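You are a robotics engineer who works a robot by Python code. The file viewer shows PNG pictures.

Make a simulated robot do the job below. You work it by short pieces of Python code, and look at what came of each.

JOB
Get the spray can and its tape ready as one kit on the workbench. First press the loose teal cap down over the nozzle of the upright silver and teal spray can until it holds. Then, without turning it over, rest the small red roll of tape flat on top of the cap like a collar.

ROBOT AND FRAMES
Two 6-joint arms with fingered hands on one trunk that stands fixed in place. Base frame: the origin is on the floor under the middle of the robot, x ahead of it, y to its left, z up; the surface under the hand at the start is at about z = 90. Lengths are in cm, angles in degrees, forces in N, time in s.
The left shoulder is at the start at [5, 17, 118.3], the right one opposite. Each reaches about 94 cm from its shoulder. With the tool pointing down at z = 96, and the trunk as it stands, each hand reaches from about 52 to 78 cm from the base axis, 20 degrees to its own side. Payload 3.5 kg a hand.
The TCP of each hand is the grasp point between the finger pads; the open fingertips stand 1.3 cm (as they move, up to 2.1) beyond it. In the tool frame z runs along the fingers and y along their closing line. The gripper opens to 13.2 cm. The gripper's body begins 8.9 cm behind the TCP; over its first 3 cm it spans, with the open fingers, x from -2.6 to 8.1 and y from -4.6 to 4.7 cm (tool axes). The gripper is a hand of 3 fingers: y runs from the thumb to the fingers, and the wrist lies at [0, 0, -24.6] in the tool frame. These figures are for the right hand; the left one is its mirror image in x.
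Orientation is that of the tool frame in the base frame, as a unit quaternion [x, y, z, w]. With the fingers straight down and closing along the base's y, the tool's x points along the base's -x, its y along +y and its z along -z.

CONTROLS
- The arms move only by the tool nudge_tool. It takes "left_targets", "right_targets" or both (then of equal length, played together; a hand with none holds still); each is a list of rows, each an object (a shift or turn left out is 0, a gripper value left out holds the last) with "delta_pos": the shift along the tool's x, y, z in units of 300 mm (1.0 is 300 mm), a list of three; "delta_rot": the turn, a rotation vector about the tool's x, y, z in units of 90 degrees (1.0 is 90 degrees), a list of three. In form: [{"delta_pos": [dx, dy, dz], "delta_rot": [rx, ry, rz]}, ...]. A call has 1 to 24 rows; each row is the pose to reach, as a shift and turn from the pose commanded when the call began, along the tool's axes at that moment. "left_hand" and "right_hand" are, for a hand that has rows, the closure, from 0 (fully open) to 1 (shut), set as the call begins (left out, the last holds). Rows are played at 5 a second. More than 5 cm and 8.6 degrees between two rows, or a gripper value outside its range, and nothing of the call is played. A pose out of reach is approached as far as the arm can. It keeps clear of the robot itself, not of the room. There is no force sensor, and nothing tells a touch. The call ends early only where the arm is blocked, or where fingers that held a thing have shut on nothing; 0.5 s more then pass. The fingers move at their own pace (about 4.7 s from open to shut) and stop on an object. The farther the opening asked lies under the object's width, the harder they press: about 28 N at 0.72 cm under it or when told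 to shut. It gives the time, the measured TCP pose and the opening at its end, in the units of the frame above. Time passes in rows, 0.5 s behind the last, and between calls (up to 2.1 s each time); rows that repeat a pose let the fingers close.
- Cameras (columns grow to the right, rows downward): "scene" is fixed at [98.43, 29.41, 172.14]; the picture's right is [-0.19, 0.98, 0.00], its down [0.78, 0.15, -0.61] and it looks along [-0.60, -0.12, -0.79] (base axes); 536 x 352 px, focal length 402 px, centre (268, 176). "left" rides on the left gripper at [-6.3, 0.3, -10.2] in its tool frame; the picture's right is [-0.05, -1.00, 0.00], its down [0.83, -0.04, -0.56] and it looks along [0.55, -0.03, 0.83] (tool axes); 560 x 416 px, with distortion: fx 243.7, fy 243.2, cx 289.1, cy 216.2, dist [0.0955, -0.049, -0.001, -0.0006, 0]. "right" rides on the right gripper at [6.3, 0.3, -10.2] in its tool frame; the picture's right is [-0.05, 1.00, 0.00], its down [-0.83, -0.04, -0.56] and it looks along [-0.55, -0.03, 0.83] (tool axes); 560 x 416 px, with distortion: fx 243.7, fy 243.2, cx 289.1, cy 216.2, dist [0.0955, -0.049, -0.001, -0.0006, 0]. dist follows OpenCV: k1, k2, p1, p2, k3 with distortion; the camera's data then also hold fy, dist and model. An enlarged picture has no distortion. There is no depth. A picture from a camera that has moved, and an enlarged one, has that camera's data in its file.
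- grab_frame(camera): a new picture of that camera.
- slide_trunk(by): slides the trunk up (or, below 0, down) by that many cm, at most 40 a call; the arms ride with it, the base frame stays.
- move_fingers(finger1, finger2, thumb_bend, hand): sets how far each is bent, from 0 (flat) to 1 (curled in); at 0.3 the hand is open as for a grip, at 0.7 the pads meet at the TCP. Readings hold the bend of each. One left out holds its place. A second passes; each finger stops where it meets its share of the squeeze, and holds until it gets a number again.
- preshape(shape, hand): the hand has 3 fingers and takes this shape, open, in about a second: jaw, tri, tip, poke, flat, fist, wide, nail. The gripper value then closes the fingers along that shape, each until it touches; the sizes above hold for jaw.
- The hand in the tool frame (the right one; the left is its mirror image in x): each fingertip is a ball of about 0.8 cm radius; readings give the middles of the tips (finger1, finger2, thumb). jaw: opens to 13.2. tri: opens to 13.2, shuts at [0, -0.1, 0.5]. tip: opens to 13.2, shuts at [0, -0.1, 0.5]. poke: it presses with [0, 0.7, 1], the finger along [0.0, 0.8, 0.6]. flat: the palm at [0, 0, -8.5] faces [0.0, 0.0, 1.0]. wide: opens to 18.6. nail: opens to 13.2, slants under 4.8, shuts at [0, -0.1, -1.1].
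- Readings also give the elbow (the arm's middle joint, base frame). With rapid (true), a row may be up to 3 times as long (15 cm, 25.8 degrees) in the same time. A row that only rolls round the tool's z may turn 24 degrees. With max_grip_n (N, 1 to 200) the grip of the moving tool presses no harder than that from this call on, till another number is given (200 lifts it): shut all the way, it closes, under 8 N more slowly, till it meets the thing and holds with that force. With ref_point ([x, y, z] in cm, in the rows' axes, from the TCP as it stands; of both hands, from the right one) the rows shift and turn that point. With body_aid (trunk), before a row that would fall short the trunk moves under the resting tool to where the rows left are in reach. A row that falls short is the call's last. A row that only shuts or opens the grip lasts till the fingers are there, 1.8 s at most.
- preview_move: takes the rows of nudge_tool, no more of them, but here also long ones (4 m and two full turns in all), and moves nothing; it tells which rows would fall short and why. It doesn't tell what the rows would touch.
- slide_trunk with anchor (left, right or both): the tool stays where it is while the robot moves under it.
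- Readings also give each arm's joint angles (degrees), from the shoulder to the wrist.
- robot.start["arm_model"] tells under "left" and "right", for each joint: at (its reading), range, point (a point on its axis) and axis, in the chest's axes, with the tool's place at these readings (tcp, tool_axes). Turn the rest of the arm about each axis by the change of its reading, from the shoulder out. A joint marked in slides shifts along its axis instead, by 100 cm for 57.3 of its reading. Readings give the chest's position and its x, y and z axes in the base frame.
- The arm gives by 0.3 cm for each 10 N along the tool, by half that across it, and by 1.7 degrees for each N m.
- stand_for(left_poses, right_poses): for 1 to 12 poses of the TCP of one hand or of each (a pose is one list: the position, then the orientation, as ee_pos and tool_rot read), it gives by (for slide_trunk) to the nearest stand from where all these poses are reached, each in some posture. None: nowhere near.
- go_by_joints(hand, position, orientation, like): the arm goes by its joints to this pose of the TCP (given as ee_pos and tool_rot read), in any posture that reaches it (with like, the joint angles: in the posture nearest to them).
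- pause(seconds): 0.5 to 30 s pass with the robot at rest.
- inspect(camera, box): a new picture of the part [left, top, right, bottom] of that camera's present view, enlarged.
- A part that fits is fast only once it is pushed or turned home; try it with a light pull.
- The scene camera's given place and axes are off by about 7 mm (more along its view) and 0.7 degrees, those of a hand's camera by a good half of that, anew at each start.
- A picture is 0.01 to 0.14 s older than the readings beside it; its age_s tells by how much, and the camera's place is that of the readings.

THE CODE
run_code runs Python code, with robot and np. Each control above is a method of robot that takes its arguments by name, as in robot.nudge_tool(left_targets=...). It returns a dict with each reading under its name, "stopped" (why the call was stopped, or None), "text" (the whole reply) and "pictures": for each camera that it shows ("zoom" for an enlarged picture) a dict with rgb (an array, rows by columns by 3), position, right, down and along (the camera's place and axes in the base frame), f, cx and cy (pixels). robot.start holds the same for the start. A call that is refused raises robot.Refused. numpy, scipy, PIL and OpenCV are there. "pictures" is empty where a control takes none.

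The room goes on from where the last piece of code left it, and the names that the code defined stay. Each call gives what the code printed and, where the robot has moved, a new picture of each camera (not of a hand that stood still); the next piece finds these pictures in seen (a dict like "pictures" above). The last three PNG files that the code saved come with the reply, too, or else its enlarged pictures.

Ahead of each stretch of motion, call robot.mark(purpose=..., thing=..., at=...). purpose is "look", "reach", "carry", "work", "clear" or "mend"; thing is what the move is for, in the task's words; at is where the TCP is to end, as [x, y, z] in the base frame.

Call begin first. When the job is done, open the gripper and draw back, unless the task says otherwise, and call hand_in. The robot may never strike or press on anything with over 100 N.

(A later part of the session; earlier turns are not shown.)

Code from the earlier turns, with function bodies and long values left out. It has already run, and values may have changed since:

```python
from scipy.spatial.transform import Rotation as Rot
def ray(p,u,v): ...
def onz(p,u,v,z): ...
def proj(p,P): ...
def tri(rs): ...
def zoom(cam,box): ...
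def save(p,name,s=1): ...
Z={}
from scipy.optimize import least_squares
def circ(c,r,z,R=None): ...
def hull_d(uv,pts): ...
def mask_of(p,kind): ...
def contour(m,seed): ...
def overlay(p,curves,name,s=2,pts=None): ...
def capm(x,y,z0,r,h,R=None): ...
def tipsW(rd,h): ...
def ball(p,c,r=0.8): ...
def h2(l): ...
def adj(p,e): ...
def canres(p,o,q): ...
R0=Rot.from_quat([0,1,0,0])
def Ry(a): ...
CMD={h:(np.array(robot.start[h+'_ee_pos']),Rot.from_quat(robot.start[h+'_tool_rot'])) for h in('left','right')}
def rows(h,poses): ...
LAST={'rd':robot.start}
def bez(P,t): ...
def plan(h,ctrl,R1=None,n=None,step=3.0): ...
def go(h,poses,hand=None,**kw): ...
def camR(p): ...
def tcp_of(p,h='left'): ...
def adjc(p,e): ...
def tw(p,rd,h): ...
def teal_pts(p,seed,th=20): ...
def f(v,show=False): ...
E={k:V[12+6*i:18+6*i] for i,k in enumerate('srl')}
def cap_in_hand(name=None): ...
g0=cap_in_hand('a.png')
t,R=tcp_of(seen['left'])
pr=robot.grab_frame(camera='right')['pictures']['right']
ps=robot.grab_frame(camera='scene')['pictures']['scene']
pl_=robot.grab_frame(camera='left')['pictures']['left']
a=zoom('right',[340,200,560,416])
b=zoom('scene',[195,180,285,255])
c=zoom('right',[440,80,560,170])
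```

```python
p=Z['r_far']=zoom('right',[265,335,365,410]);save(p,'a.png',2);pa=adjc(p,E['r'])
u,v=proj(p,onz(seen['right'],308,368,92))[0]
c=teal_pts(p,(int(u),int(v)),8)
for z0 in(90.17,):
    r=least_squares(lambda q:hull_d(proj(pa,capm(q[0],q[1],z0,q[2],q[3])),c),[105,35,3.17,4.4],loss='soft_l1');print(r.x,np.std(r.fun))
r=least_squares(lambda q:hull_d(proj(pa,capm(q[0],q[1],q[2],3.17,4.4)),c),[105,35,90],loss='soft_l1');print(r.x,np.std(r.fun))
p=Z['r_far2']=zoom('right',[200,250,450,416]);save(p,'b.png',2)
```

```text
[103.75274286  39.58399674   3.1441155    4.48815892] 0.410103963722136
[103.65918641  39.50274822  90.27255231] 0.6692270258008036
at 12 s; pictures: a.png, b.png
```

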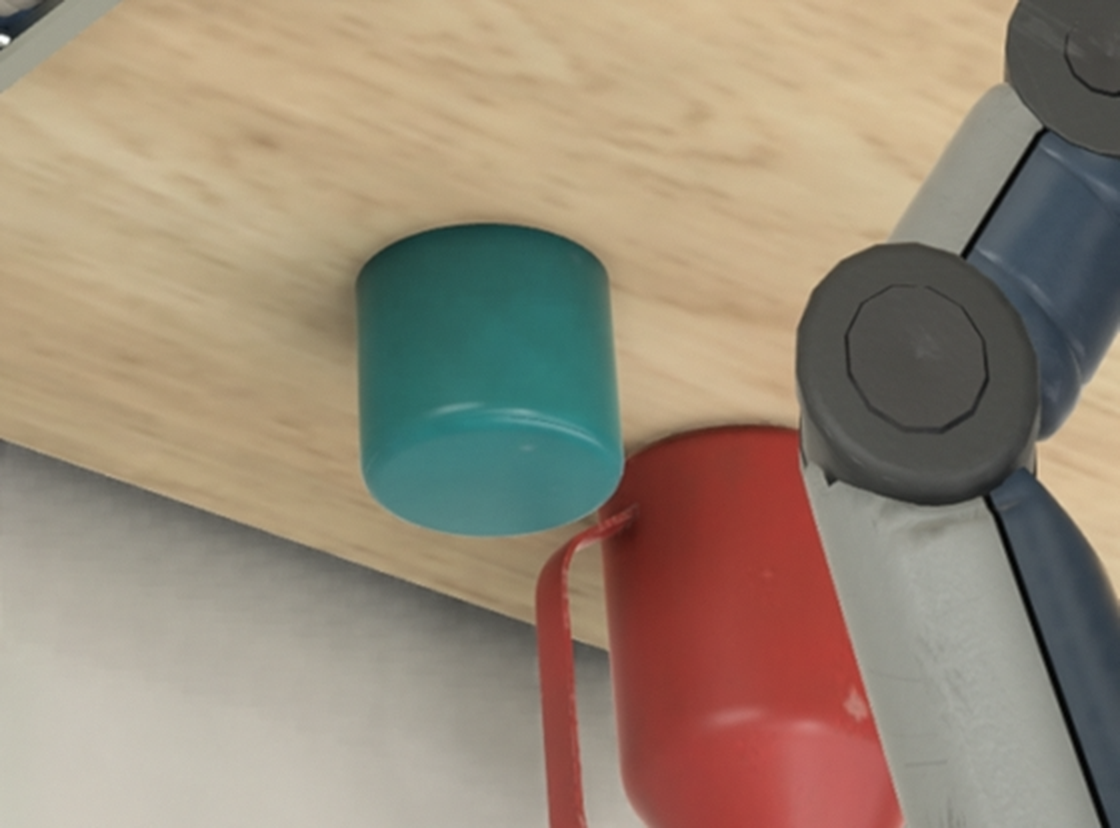

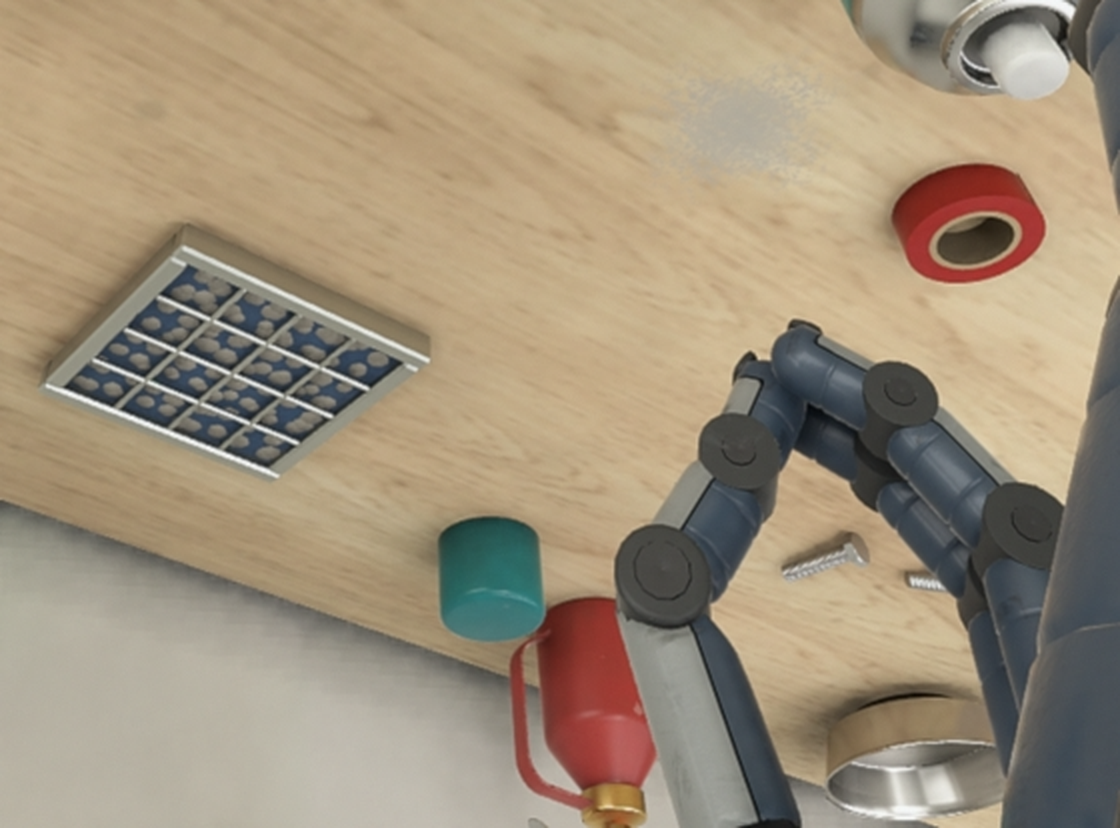

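```python
pa,t,_=g0
pts=h2([(560,43),(420,78),(700,78),(320,185),(815,200),(204,490),(918,490),(560,786),(300,695),(820,695)])
r=least_squares(lambda q:hull_d(proj(pa,capm(q[0],q[1],q[2],3.17,4.4)),pts),t-[0,0,3]);print('cap in lost grip (tool)',Ry(45).inv().apply(r.x-t).round(2),r.fun.round(1))
SH=np.array([5.1,16.95])
def Rt(az,b,roll=0):
    # tool pointing outward at azimuth az, b deg below horizontal; roll 0: fingers outside/on top, thumb inside/below
    return Rot.from_euler('z',az,degrees=True)*Rot.from_euler('y',-(90-b),degrees=True)*Ry(-90+roll)
def pol(az,r,z): return np.r_[SH+r*np.array([np.cos(np.radians(az)),np.sin(np.radians(az))]),z]
for L in (69.5,69.9,70.3,71):
    b=12;P=pol(12.9,L+24.63*np.cos(np.radians(b)),118.2-24.63*np.sin(np.radians(b)))
    print(L,robot.preview_move(left_targets=rows('left',[(pol(-3.4,55,110),Rt(-3.4,90)),(P,Rt(12.9,b))]))['text'])
pa=adjc(Z['r_far2'],E['r'])
for n,uv,z in [('tray',(183,228),90.2),('tray',(428,340),90.2),('tray top',(275,476),92),('tray top',(45,386),92),('oilcan front',(590,598),90.2),('bolt',(790,575),90.5),('bolt',(860,550),90.5),('bolt2',(910,582),90.5),('bowl',(915,695),90.2)]:
    print(n,onz(pa,*h2([uv])[0],z).round(1))
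```

```text
cap in lost grip (tool) [-0.1 -0.2  3. ] [ 1.   0.9  0.5 -2.7  0.4  0.1 -1.4  0.7  0.7 -0.3]
69.5 every row is in reach
left fingertips at the last pose, as now bent (base frame): [[97.1, 36.7, 113.4], [96.6, 39.1, 113.4], [96.5, 37.8, 112.6]]
69.9 every row is in reach
left fingertips at the last pose, as now bent (base frame): [[97.5, 36.8, 113.4], [97.0, 39.2, 113.4], [96.9, 37.9, 112.6]]
70.3 left hand would fall short: row 2 (row 2: joint 3 at its end (1 is at the shoulder); short by 0.7 cm and 1.0 degrees; no clear posture reaches the last pose from here; with body_aid the robot looks for a place from which the rows are in reach)
left fingertips at the last pose, as now bent (base frame): [[97.9, 36.9, 113.4], [97.4, 39.3, 113.4], [97.3, 38.0, 112.6]]
71 left hand would fall short: row 2 (row 2: joint 3 at its end (1 is at the shoulder); short by 1.6 cm and 3.0 degrees; no clear posture reaches the last pose from here; with body_aid the robot looks for a place from which the rows are in reach)
left fingertips at the last pose, as now bent (base frame): [[98.6, 37.1, 113.4], [98.1, 39.4, 113.4], [98.0, 38.2, 112.6]]
tray [89.7  8.6 90.2]
tray [89.4 23.4 90.2]
tray top [102.7  22.9  92. ]
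tray top [102.9   8.5  92. ]
oilcan front [105.2  49.7  90.2]
bolt [94.4 57.1 90.5]
bolt [89.5 58.  90.5]
bolt2 [90.2 63.8 90.5]
bowl [101.4  78.8  90.2]
at 12 s; pictures: scene
```

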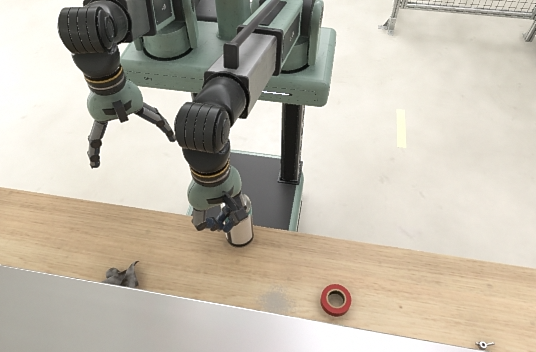

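```python
CMD['left']=tcp_of(seen['left']);print(CMD['left'][0])
pl=plan('left',[[58,14,110.5],[54.03,14.03,110.5],[54.03,14.03,109]],Rt(-3.4,90),n=23)
pv=robot.preview_move(left_targets=rows('left',pl))['text'];print(pv)
assert 'every row is in reach' in pv
robot.mark(purpose='mend',thing='spray can, as a rake for the cap',at=[54.03,14.03,109])
rd5=go('left',pl,hand=0.3)
print(rd5['left_joint angles'])
p=Z['l_can2']=zoom('left',[180,80,420,260]);print(tcp_of(p)[0])
def canm(x,y,dz=0): return [circ([x,y,dz],3.2,90.17),circ([x,y,dz],3.2,102.65),circ([x,y,dz],1.67,104.9),circ([x,y,dz],.7,106.1)[::3]]
overlay(adjc(p,E['l']),canm(54.03,14.03),'a.png')
```

```text
[ 63.1250844   14.00146509 109.93053479]
every row is in reach
left fingertips at the last pose, as now bent (base frame): [[54.3, 12.8, 108.6], [54.5, 15.2, 108.6], [53.5, 14.0, 108.8]]
stopped None cmd [ 54.03  14.03 109.  ] got [53.97, 14.03, 109.0] roterr [-0.16  0.   -0.09] open 9.19 [[-1.21, 5.43, 0.53], [1.24, 5.39, 0.47], [0.06, -5.48, 0.38]] [0.42, 0.42, 0.42] chest [0.09, 0.0, 118.16] t 17.4
[-3.5, 107.4, 0.0, 5.4, 0.1, -107.4, 0.0]
[ 54.02510446  13.92554087 108.94244275]
at 17 s; pictures: scene, left, a.png
```

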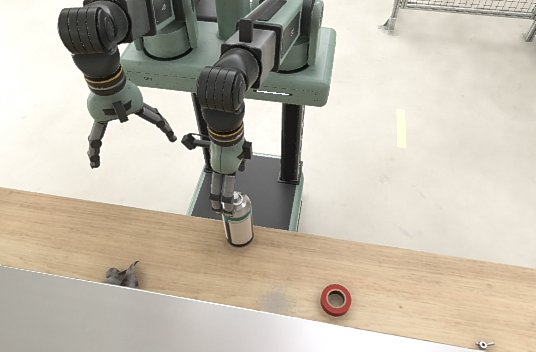

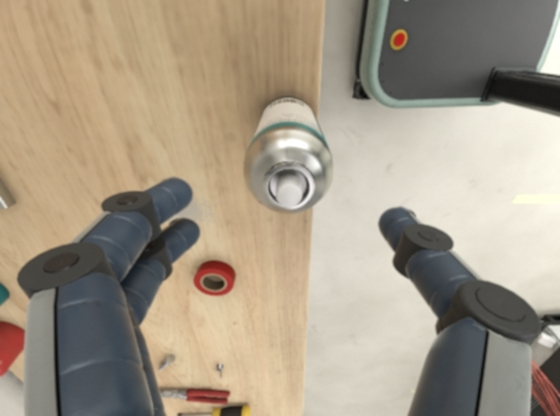

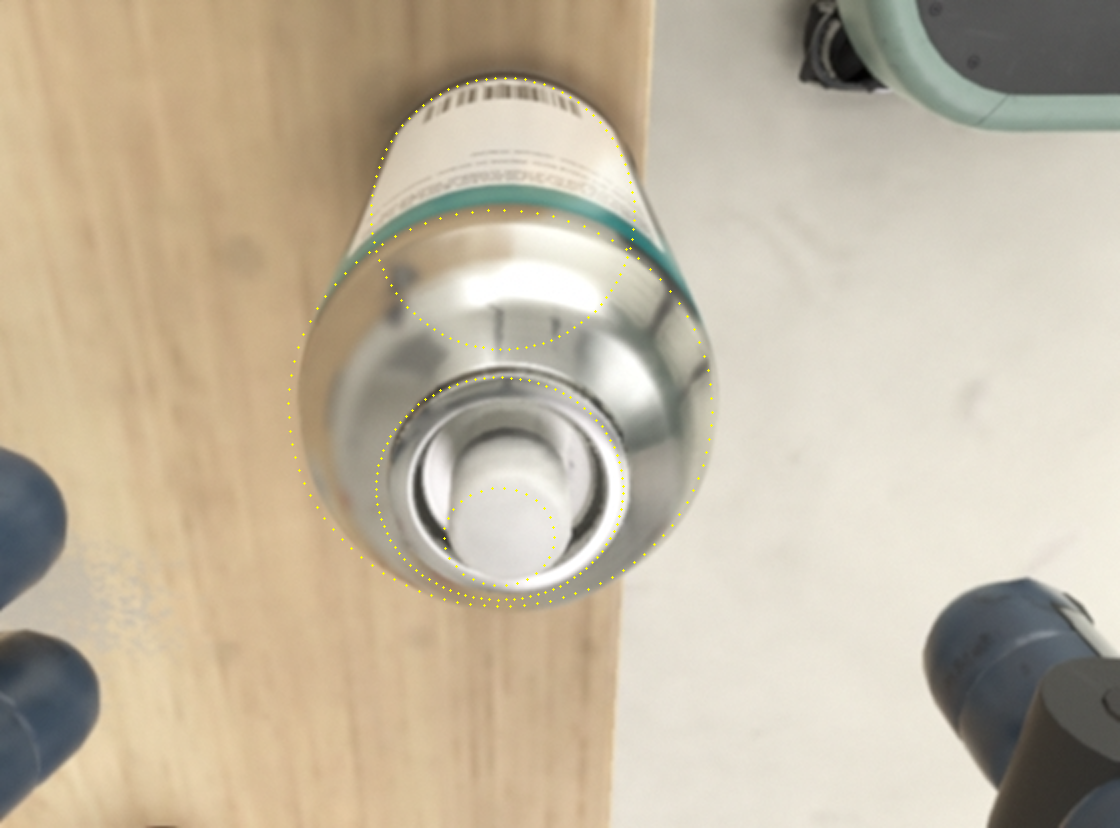

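```python
P5=seen['left'];pa=adjc(P5,E['l'])
for n,uv in [('plier tip',(160,392)),('plier handle',(229,397)),('sd tip',(178,414)),('sd handle',(250,412)),('wingnut',(220,368)),('tape',(215,277))]:
    P=onz(pa,*uv,91);print(n,P.round(1),np.linalg.norm(P[:2]-SH).round(1))
p=zoom('left',[140,330,280,416]);save(p,'a.png',2)
p=Z['l_far']=zoom('left',[0,260,120,380]);overlay(adjc(p,E['l']),[capm(103.7,39.55,90.17,3.17,4.4)],'b.png')
```

```text
plier tip [85.1 74.6 91. ] 98.6
plier handle [69.3 78.1 91. ] 88.7
sd tip [84.  87.2 91. ] 105.6
sd handle [65.  86.9 91. ] 92.1
wingnut [69.4 64.4 91. ] 79.9
tape [65.9 36.6 91. ] 63.9
at 17 s; pictures: a.png, b.png
```

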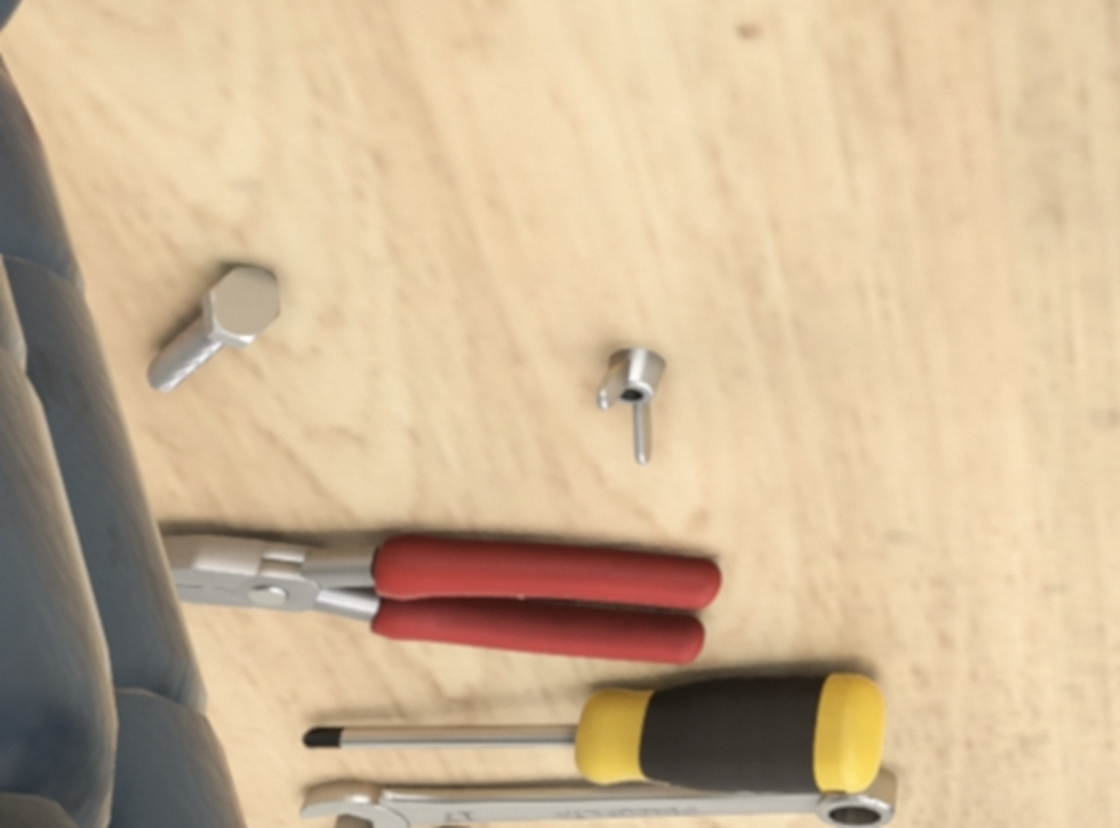

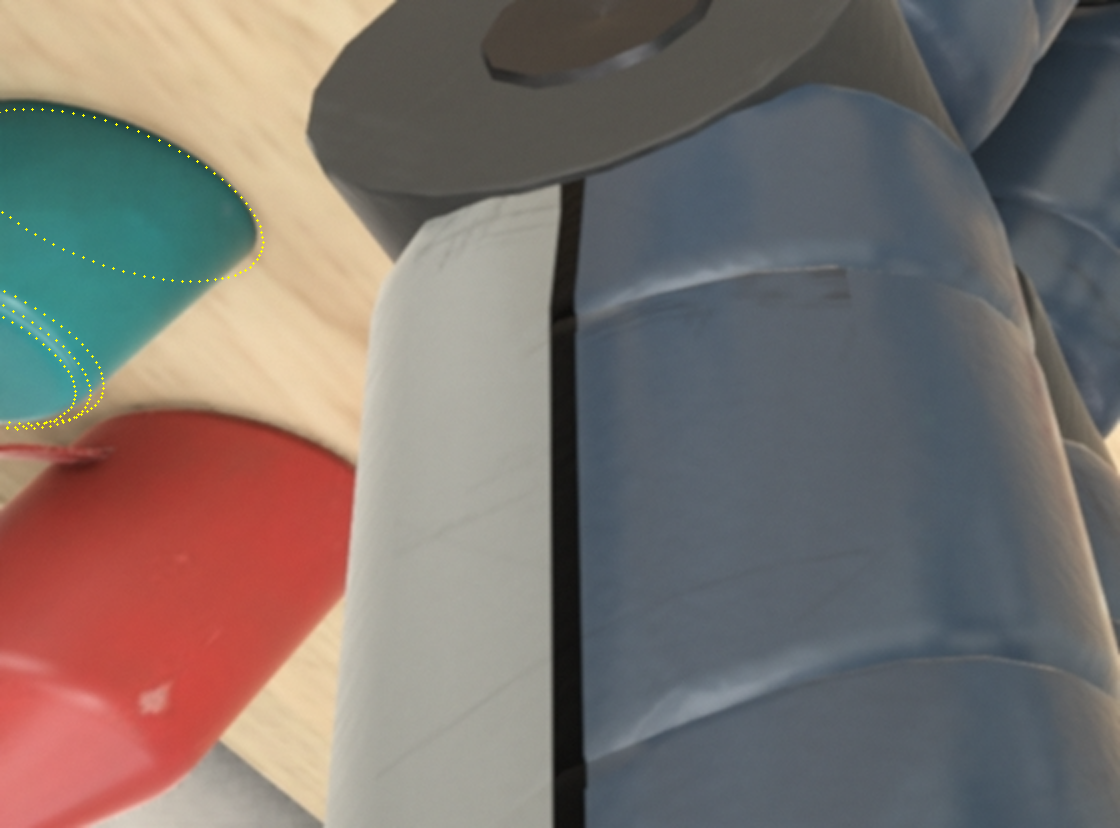

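```python
robot.mark(purpose='mend',thing='spray can, as a rake for the cap',at=[54.0,14.03,102.0])
go('left',plan('left',[[54.0,14.03,102.0]],n=5),hand=0.38)
p=Z['l_can3']=zoom('left',[170,110,410,290]);print(tcp_of(p)[0])
overlay(adjc(p,E['l']),canm(53.93,13.98)+[ball(p,c) for c in tw(p,LAST['rd'],'left')],'a.png')
```

```text
stopped None cmd [ 54.    14.03 102.  ] got [54.21, 14.01, 102.02] roterr [-0.16  0.   -0.09] open 8.05 [[-1.14, 4.75, 0.53], [1.18, 4.9, 0.48], [0.05, -4.97, 0.41]] [0.45, 0.45, 0.46] chest [0.1, 0.0, 118.16] t 18.9
[ 54.15850091  13.94467573 102.00804666]
at 19 s; pictures: scene, left, a.png
```

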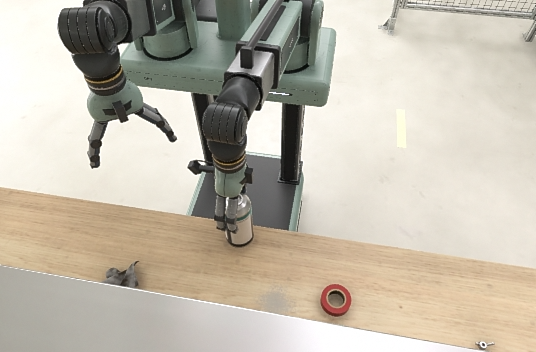

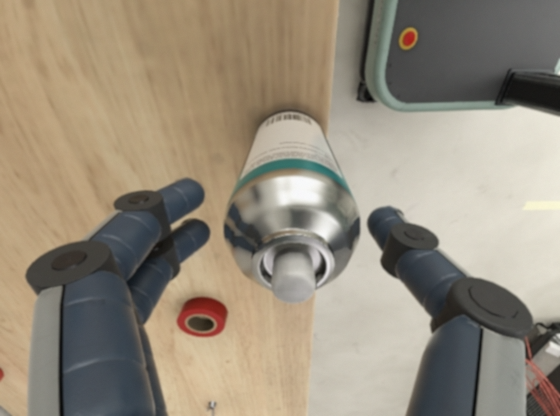

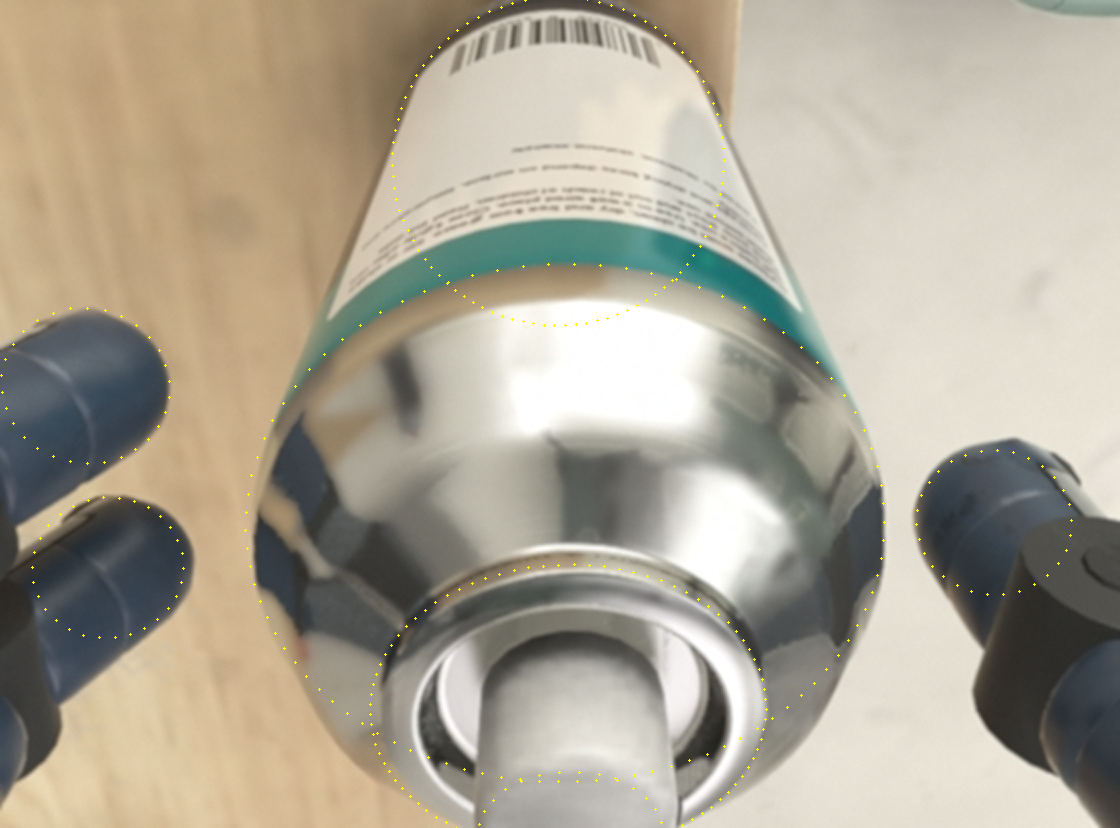

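```python
rd=go('left',[CMD['left']],hand=0.575,max_grip_n=18)
pA=zoom('left',[170,100,410,310]);print(tcp_of(pA)[0])
rd=robot.pause(seconds=1.5);print(rd['left_opening'],rd['left_fingertips'],rd['clock'])
pB=zoom('left',[170,100,410,310]);print(tcp_of(pB)[0])
overlay(adjc(pA,E['l']),canm(53.93,13.98),'a.png');overlay(adjc(pB,E['l']),canm(53.93,13.98),'b.png')
```

```text
stopped None cmd [ 54.    14.03 102.  ] got [54.16, 14.04, 102.02] roterr [-0.16  0.   -0.09] open 5.82 [[-1.16, 3.66, 0.54], [1.19, 3.68, 0.52], [-0.04, -3.8, 0.37]] [0.52, 0.52, 0.52] chest [0.09, 0.0, 118.16] t 20.4
[ 54.18807474  14.04718928 102.04201213]
5.88 [[-1.16, 3.66, 0.54], [1.19, 3.68, 0.52], [0.01, -3.87, 0.39]] 21.9
[ 54.18694058  14.04761796 102.04226467]
at 22 s; pictures: scene, left, a.png, b.png
```

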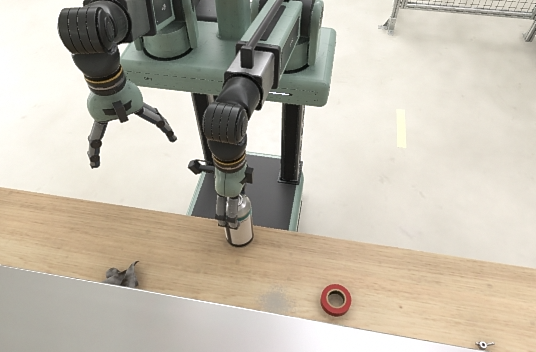

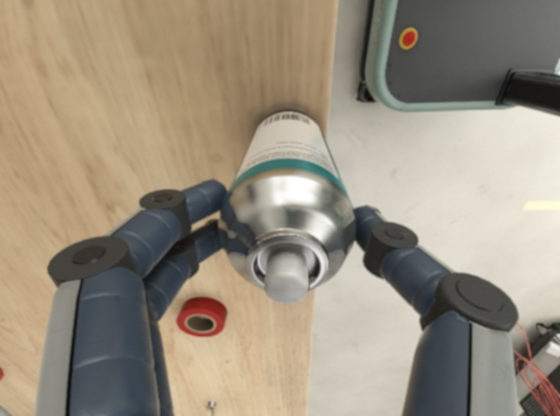

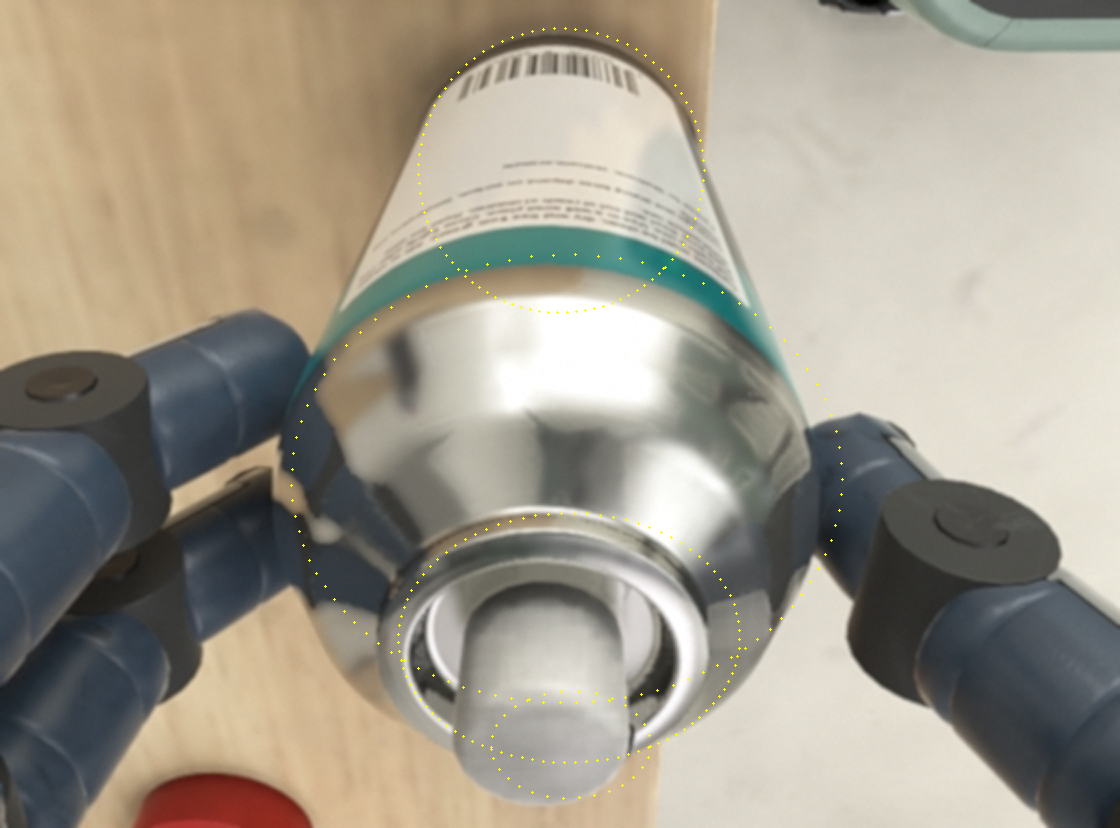

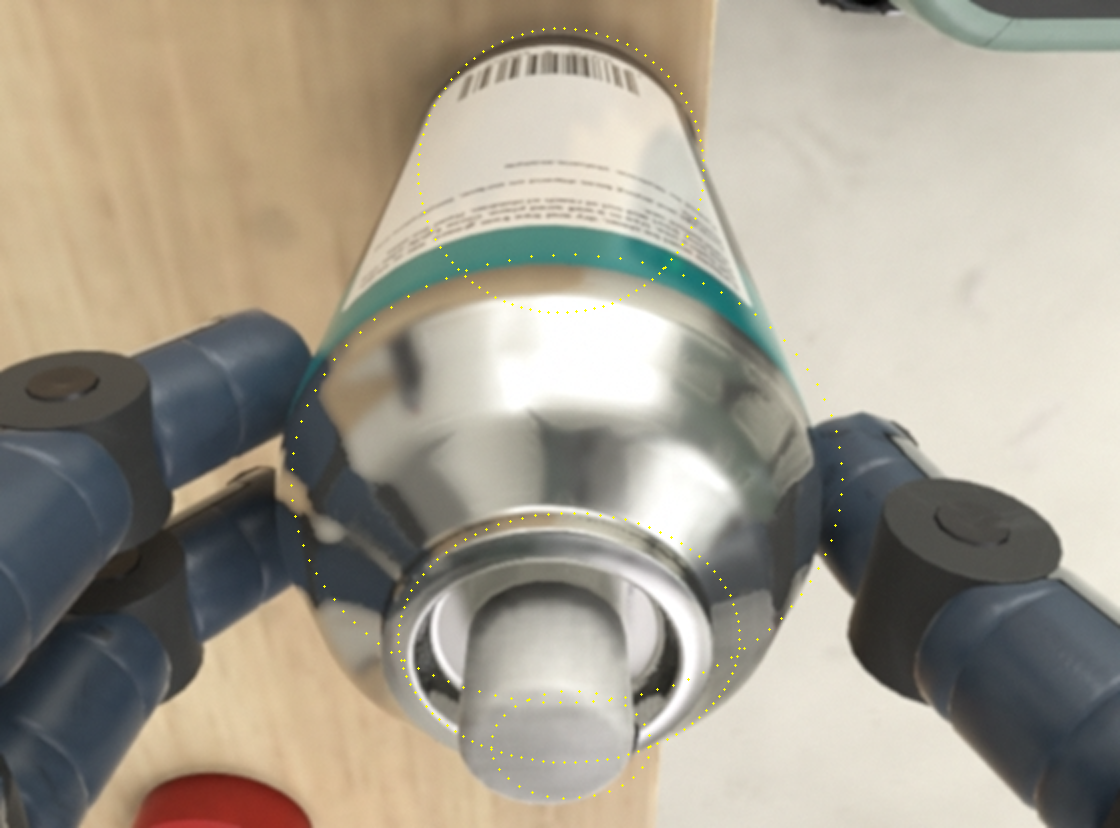

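```python
tg=pol(3,57,103.2)
robot.mark(purpose='mend',thing='spray can, as a rake for the cap',at=tg.tolist())
rd=go('left',plan('left',[[54.0,14.03,103.3],[54.5,14.2,103.3],tg],Rt(3,90),n=8))
def can_tool(p,tilt=(0,0),sh=(0,0,0)):
    t,R=tcp_of(p);M=R*Rot.from_rotvec(np.radians([tilt[0],tilt[1],0]))
    return [M.apply(circ([0,0,0],r,z))+t+R.apply(sh) for r,z in((3.2,11.87),(3.2,-.6),(1.67,-2.86))]
pC=zoom('left',[170,100,410,310]);overlay(adjc(pC,E['l']),can_tool(pC),'a.png')
```

```text
stopped None cmd [ 62.02  19.93 103.2 ] got [62.09, 19.99, 103.42] roterr [-0.32 -0.01 -0.08] open 5.85 [[-1.16, 3.66, 0.54], [1.19, 3.68, 0.52], [0.01, -3.87, 0.39]] [0.52, 0.52, 0.52] chest [0.12, 0.02, 118.16] t 24.1
at 24 s; pictures: scene, left, a.png
```

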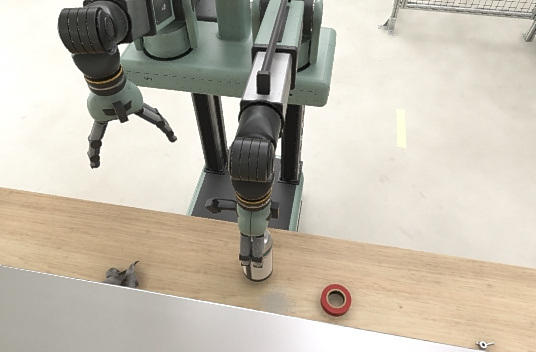

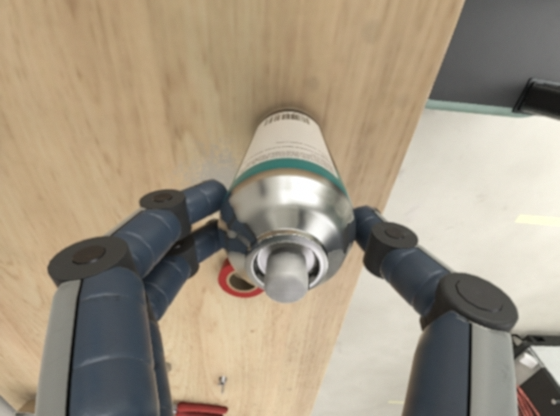

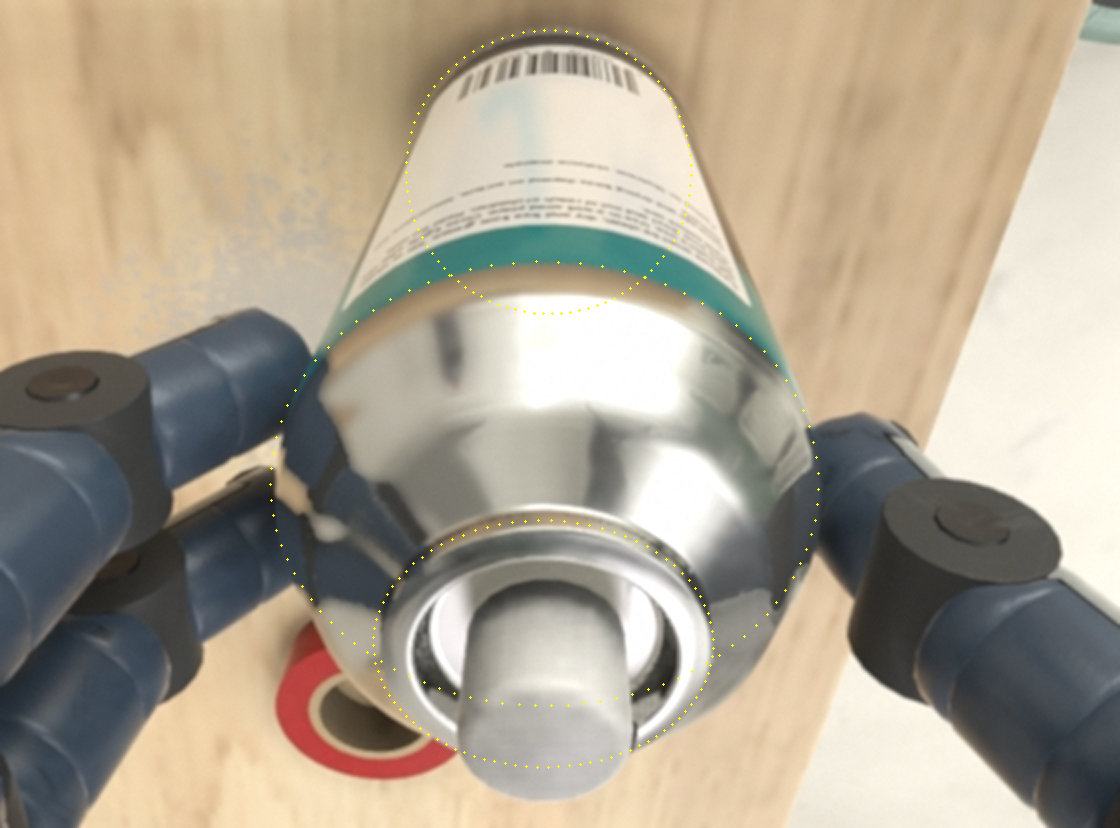

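```python
def ease(n):
    t=np.arange(1,n+1)/n;return 0.3*t+0.7*(1-np.cos(np.pi*t))/2
def polpath(a,b,n,lift=0):
    a=np.array(a,float);b=np.array(b,float);out=[]
    for s in ease(n):
        q=a+(b-a)*s;out.append((pol(q[0],q[1],q[2]+lift*np.sin(np.pi*s)),Rt(q[0],q[3])))
    return out
def go2(pl,pr,**kw):
    rd=robot.nudge_tool(left_targets=rows('left',pl),right_targets=rows('right',pr),**kw)
    CMD['left']=pl[-1];CMD['right']=pr[-1];LAST['rd']=rd;print(rd['text']);return rd
pl=polpath((3,57,103.2,90),(12,78,101.5,35),16,lift=.8)
Rr=Rot.from_euler('z',54,degrees=True)*Rot.from_euler('y',-25,degrees=True)*R0
pr_=plan('right',[[74,-3,116]],Rr,n=16)
pv=robot.preview_move(left_targets=rows('left',pl),right_targets=rows('right',pr_))['text'];print(pv)
assert 'every row is in reach' in pv
robot.mark(purpose='mend',thing='loose teal cap',at=pl[-1][0].tolist())
rd=go2(pl,pr_)
pC=zoom('left',[170,100,410,310]);overlay(adjc(pC,E['l']),can_tool(pC),'a.png')
```

```text
every row is in reach
left fingertips at the last pose, as now bent (base frame): [[84.1, 32.4, 104.3], [83.6, 34.8, 104.3], [79.5, 32.7, 98.1]]
right fingertips at the last pose, as now bent (base frame): [[67.4, 0.6, 115.2], [68.7, 2.4, 116.2], [80.1, -7.2, 115.8]]
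clock: 28.3
left_ee_pos: [81.43, 33.07, 101.47]
left_tool_rot: [0.557, 0.69, 0.357, 0.292]
left_opening: 5.85
left_shape: jaw
left_bend: [0.52, 0.53, 0.52]
left_fingertips: [[-1.16, 3.66, 0.54], [1.19, 3.68, 0.52], [0.01, -3.87, 0.39]]
left_joint angles: [11.8, 87.6, 0.0, 9.1, 0.0, -32.7, 0.3]
left_elbow: [51.81, 26.95, 116.27]
right_ee_pos: [73.91, -2.85, 116.08]
right_tool_rot: [-0.441, 0.871, 0.098, 0.193]
right_opening: 13.19
right_shape: jaw
right_bend: [0.3, 0.3, 0.3]
right_fingertips: [[1.21, 7.41, 0.48], [-1.2, 7.42, 0.45], [-0.02, -7.5, 0.41]]
right_joint angles: [-5.2, 107.9, 0.0, 13.8, 18.4, -90.6, -135.6]
right_elbow: [58.24, -12.21, 135.63]
left joints allow a turn about the tool's z of: [170.0, -170.0]
right joints allow a turn about the tool's z of: [300.0, -30.0]
trunk travel left (down, up): [-66.8, 4.2]
chest position: [0.13, 0.1, 118.23]
chest axes: [[1.0, 0.0, -0.0006], [0.0, 1.0, -0.0003], [0.0006, 0.0003, 1.0]]
at 28 s; pictures: scene, right, left, a.png
```

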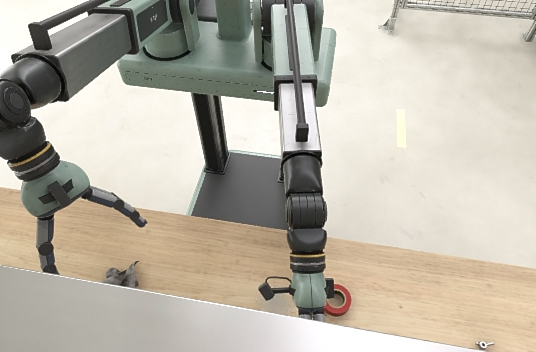

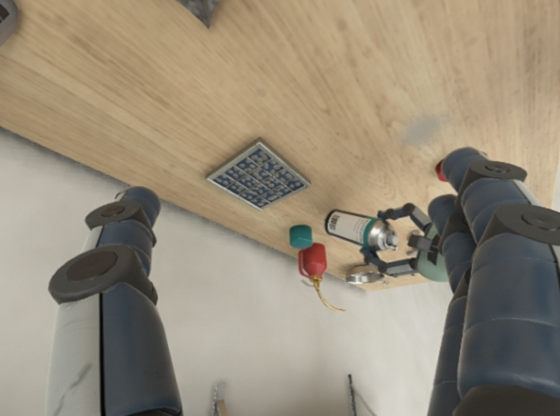

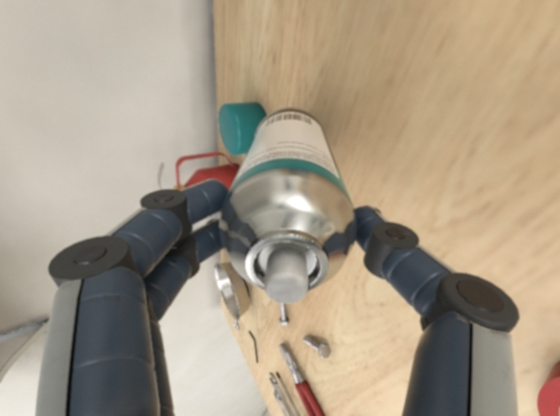

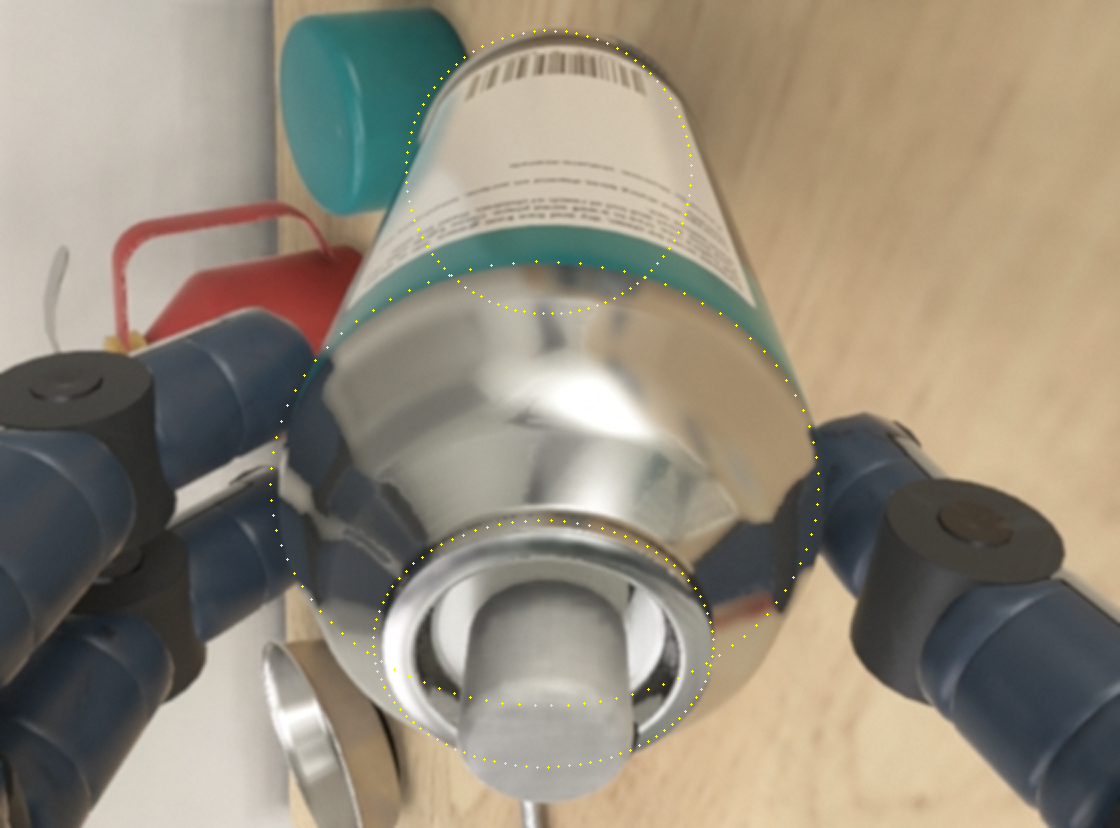

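```python
def capfit(views,x0,z0=90.17,free_z=False):
    def f(q):
        out=[]
        for pa,pts in views:
            sc=np.dot(np.array([q[0],q[1],93])-pa['position'],pa['along'])/pa['f']
            out.append(hull_d(proj(pa,capm(q[0],q[1],q[2],3.17,4.4)),pts)*sc/.03/np.sqrt(len(pts)/10))
        return np.r_[np.concatenate(out),(q[2]-z0)/(5 if free_z else .01)]
    r=least_squares(f,[x0[0],x0[1],z0],loss='soft_l1');d=r.x[:2]-SH
    print('cap',r.x.round(2),'r',np.linalg.norm(d).round(2),'az',np.degrees(np.arctan2(d[1],d[0])).round(2),'rms',np.std(r.fun).round(2));return r.x
vl=(adjc(pC,E['l']),h2([(280,75),(290,30),(310,14),(370,10),(425,8),(455,32),(288,140),(312,192),(342,215),(380,209)]))
p=zoom('right',[265,195,365,270]);u,v=proj(p,onz(seen['right'],300,236,92))[0];c=teal_pts(p,(int(u),int(v)),8)
vr=(adjc(p,E['r']),c[::5])
capfit([vl],[103.7,39.5]);capfit([vl],[103.7,39.5],free_z=True);capfit([vr],[103.7,39.5]);CAP=capfit([vl,vr],[103.7,39.5],free_z=True)
overlay(vr[0],[capm(*CAP,3.17,4.4)]+can_tool(pC),'a.png')
for uv in[(215,385),(350,375)]:
    o,d=ray(seen['right'],*uv);print('bracket',o+d*(118-o[0])/d[0])
```

```text
cap [103.85  39.5   90.17] r 101.3 az 12.87 rms 0.96
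cap [104.1   39.62  90.03] r 101.56 az 12.9 rms 0.84
cap [103.93  39.59  90.17] r 101.39 az 12.9 rms 0.34
cap [103.9   39.53  90.18] r 101.35 az 12.87 rms 0.67
bracket [118.          27.43463033 125.05804862]
bracket [118.          86.4157868  125.08168487]
at 28 s; pictures: a.png
```

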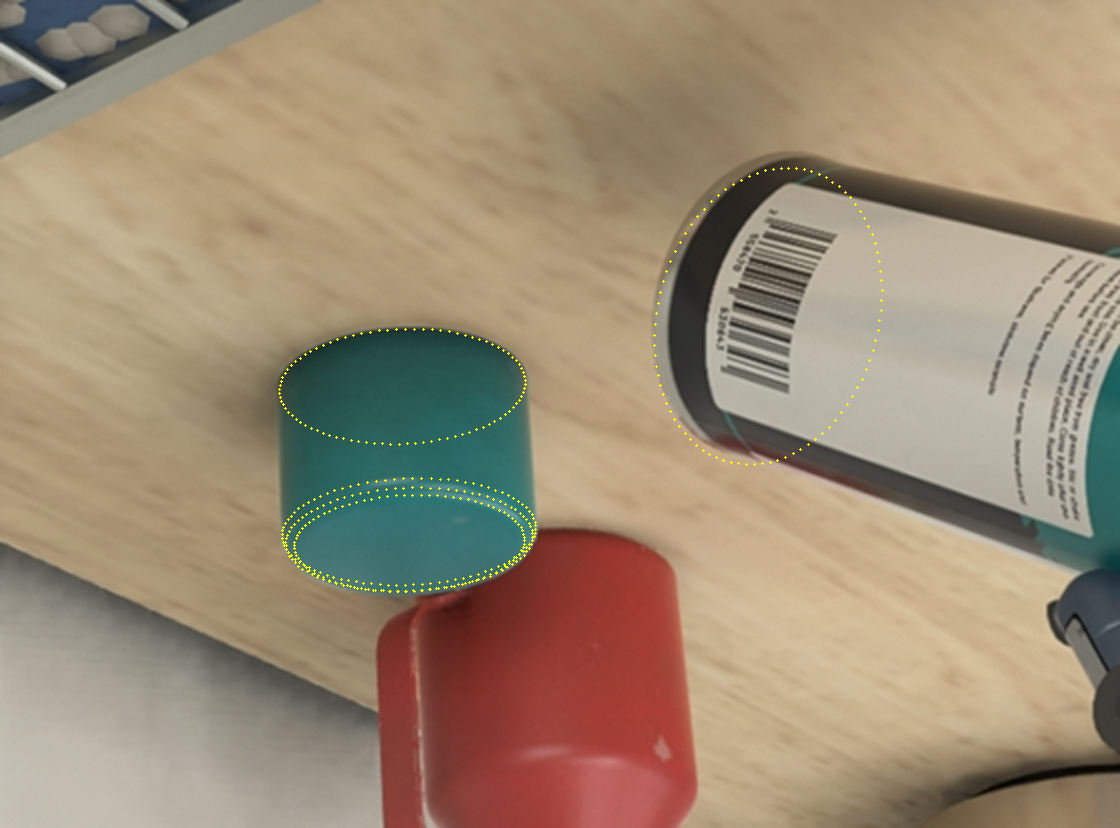

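```python
pa=adjc(Z['r_far2'],E['r'])
H=[tri([ray(vl[0],*h2([a])[0]),ray(pa,*h2([b])[0])]) for a,b in(((122,238),(525,785)),((285,207),(517,660)))]
print(H)
print('oil can',onz(vr[0],*h2([(560,528)])[0],90.2))
def canpts(P,R):
    return np.vstack([R.apply(circ([0,-.3*z/11.87,0],3.2,z))+P for z in np.linspace(0,11.87,40)])
def gap(P,R,cap):
    Q=canpts(P,R);dr=np.linalg.norm(Q[:,:2]-cap[:2],axis=1)-2.87;dz=Q[:,2]-(cap[2]+4.1)
    return (np.hypot(np.maximum(dr,0),np.maximum(dz,0))+np.minimum(np.maximum(dr,dz),0)-.3).min()
pl=polpath((12,78,101.5,35),(12.9,93.95,100.9,10),12,lift=2.5)
print([round(gap(P,R,CAP),1) for P,R in pl])
hd=min(np.linalg.norm(canpts(*pl[-1])[:,:2]-h[0][:2],axis=1).min() for h in H);print('handle clearance',hd)
assert hd>1.5 and min(gap(P,R,CAP) for P,R in pl)>.6
robot.mark(purpose='mend',thing='loose teal cap',at=pl[-1][0].tolist())
rd=robot.slide_trunk(by=-12.5,anchor='left');print(rd['text'])
print(robot.preview_move(left_targets=rows('left',pl))['text'])
```

```text
[(array([109.47524788,  46.42896169,  99.9376506 ]), [np.float64(0.169024036522805), np.float64(0.1690240365227898)]), (array([107.95182602,  45.15427542,  94.05575239]), [np.float64(0.10050438053430483), np.float64(0.10050438053433687)])]
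oil can [105.50912567  49.30765237  90.2       ]
[np.float64(8.8), np.float64(8.1), np.float64(7.3), np.float64(6.5), np.float64(4.9), np.float64(3.0), np.float64(1.7), np.float64(1.6), np.float64(1.4), np.float64(1.2), np.float64(1.0), np.float64(1.0)]
handle clearance 1.6249197337694241
clock: 30.8
left_ee_pos: [81.47, 33.12, 101.51]
left_tool_rot: [0.557, 0.69, 0.357, 0.292]
left_opening: 5.82
left_shape: jaw
left_bend: [0.53, 0.53, 0.52]
left_fingertips: [[-1.16, 3.66, 0.54], [1.19, 3.68, 0.52], [0.01, -3.87, 0.39]]
left_joint angles: [11.9, 100.1, 0.0, 9.6, 0.0, -45.2, 0.3]
left_elbow: [52.05, 26.84, 114.28]
right_ee_pos: [73.74, -2.89, 103.78]
right_tool_rot: [-0.445, 0.869, 0.098, 0.193]
right_opening: 13.19
right_shape: jaw
right_bend: [0.3, 0.3, 0.3]
right_fingertips: [[1.21, 7.41, 0.48], [-1.2, 7.42, 0.45], [-0.02, -7.5, 0.41]]
right_joint angles: [-5.1, 108.1, 0.0, 13.9, 18.6, -91.1, -136.0]
right_elbow: [58.41, -12.36, 122.99]
trunk travel left (down, up): [-54.3, 16.7]
chest position: [0.05, -0.05, 105.61]
chest axes: [[1.0, 0.0, -0.0006], [0.0, 1.0, -0.0003], [0.0006, 0.0003, 1.0]]
every row is in reach
left fingertips at the last pose, as now bent (base frame): [[98.1, 36.8, 104.5], [97.6, 39.2, 104.5], [96.4, 37.7, 97.1]]
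at 31 s; pictures: scene, right
```

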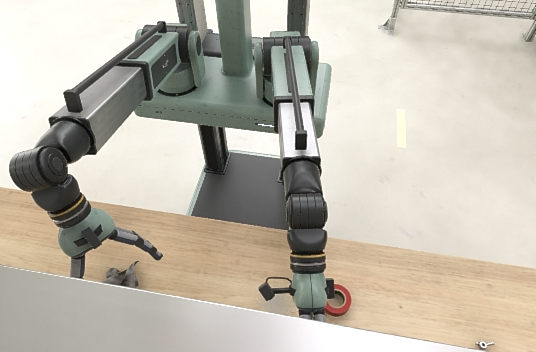

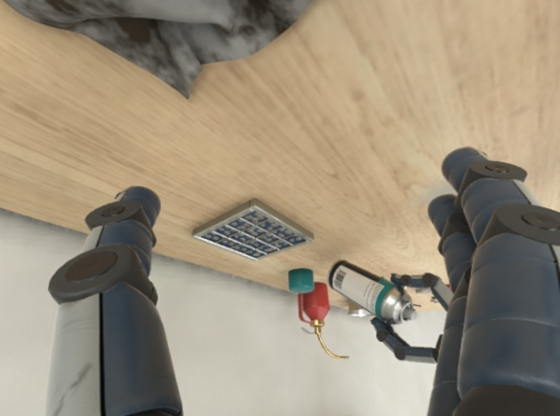

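```python
print(tcp_of(robot.grab_frame(camera='left')['pictures']['left'])[0],CMD['left'][0])
rd=go('left',pl);print(rd['left_joint angles'])
def look_rake():
    pC=zoom('left',[210,80,450,260]);t,R=tcp_of(pC);print('tcp',t.round(2),'gap',round(gap(t,R,CAP),2))
    cm=can_tool(pC,tilt=(.7,0),sh=(0,-.02,0))
    overlay(adjc(pC,E['l']),cm+[capm(*CAP,3.17,4.4)],'a.png')
    p=zoom('right',[265,250,375,332]);overlay(adjc(p,E['r']),cm[:2]+[capm(*CAP,3.17,4.4)],'b.png')
    return pC,p
A=look_rake()
```

```text
[ 81.50212091  32.98704909 101.63132633] [ 81.39551286  33.16711188 101.5       ]
stopped None cmd [ 96.68  37.92 100.9 ] got [96.71, 37.74, 100.76] roterr [-0.09  0.1   0.08] open 5.87 [[-1.16, 3.66, 0.54], [1.19, 3.68, 0.52], [0.01, -3.87, 0.39]] [0.53, 0.53, 0.52] chest [0.07, -0.04, 105.62] t 33.9
[12.6, 89.6, 0.0, 15.8, -2.5, -9.7, 2.7]
tcp [ 96.7   37.76 100.78] gap 0.82
at 34 s; pictures: scene, left, a.png, b.png
```

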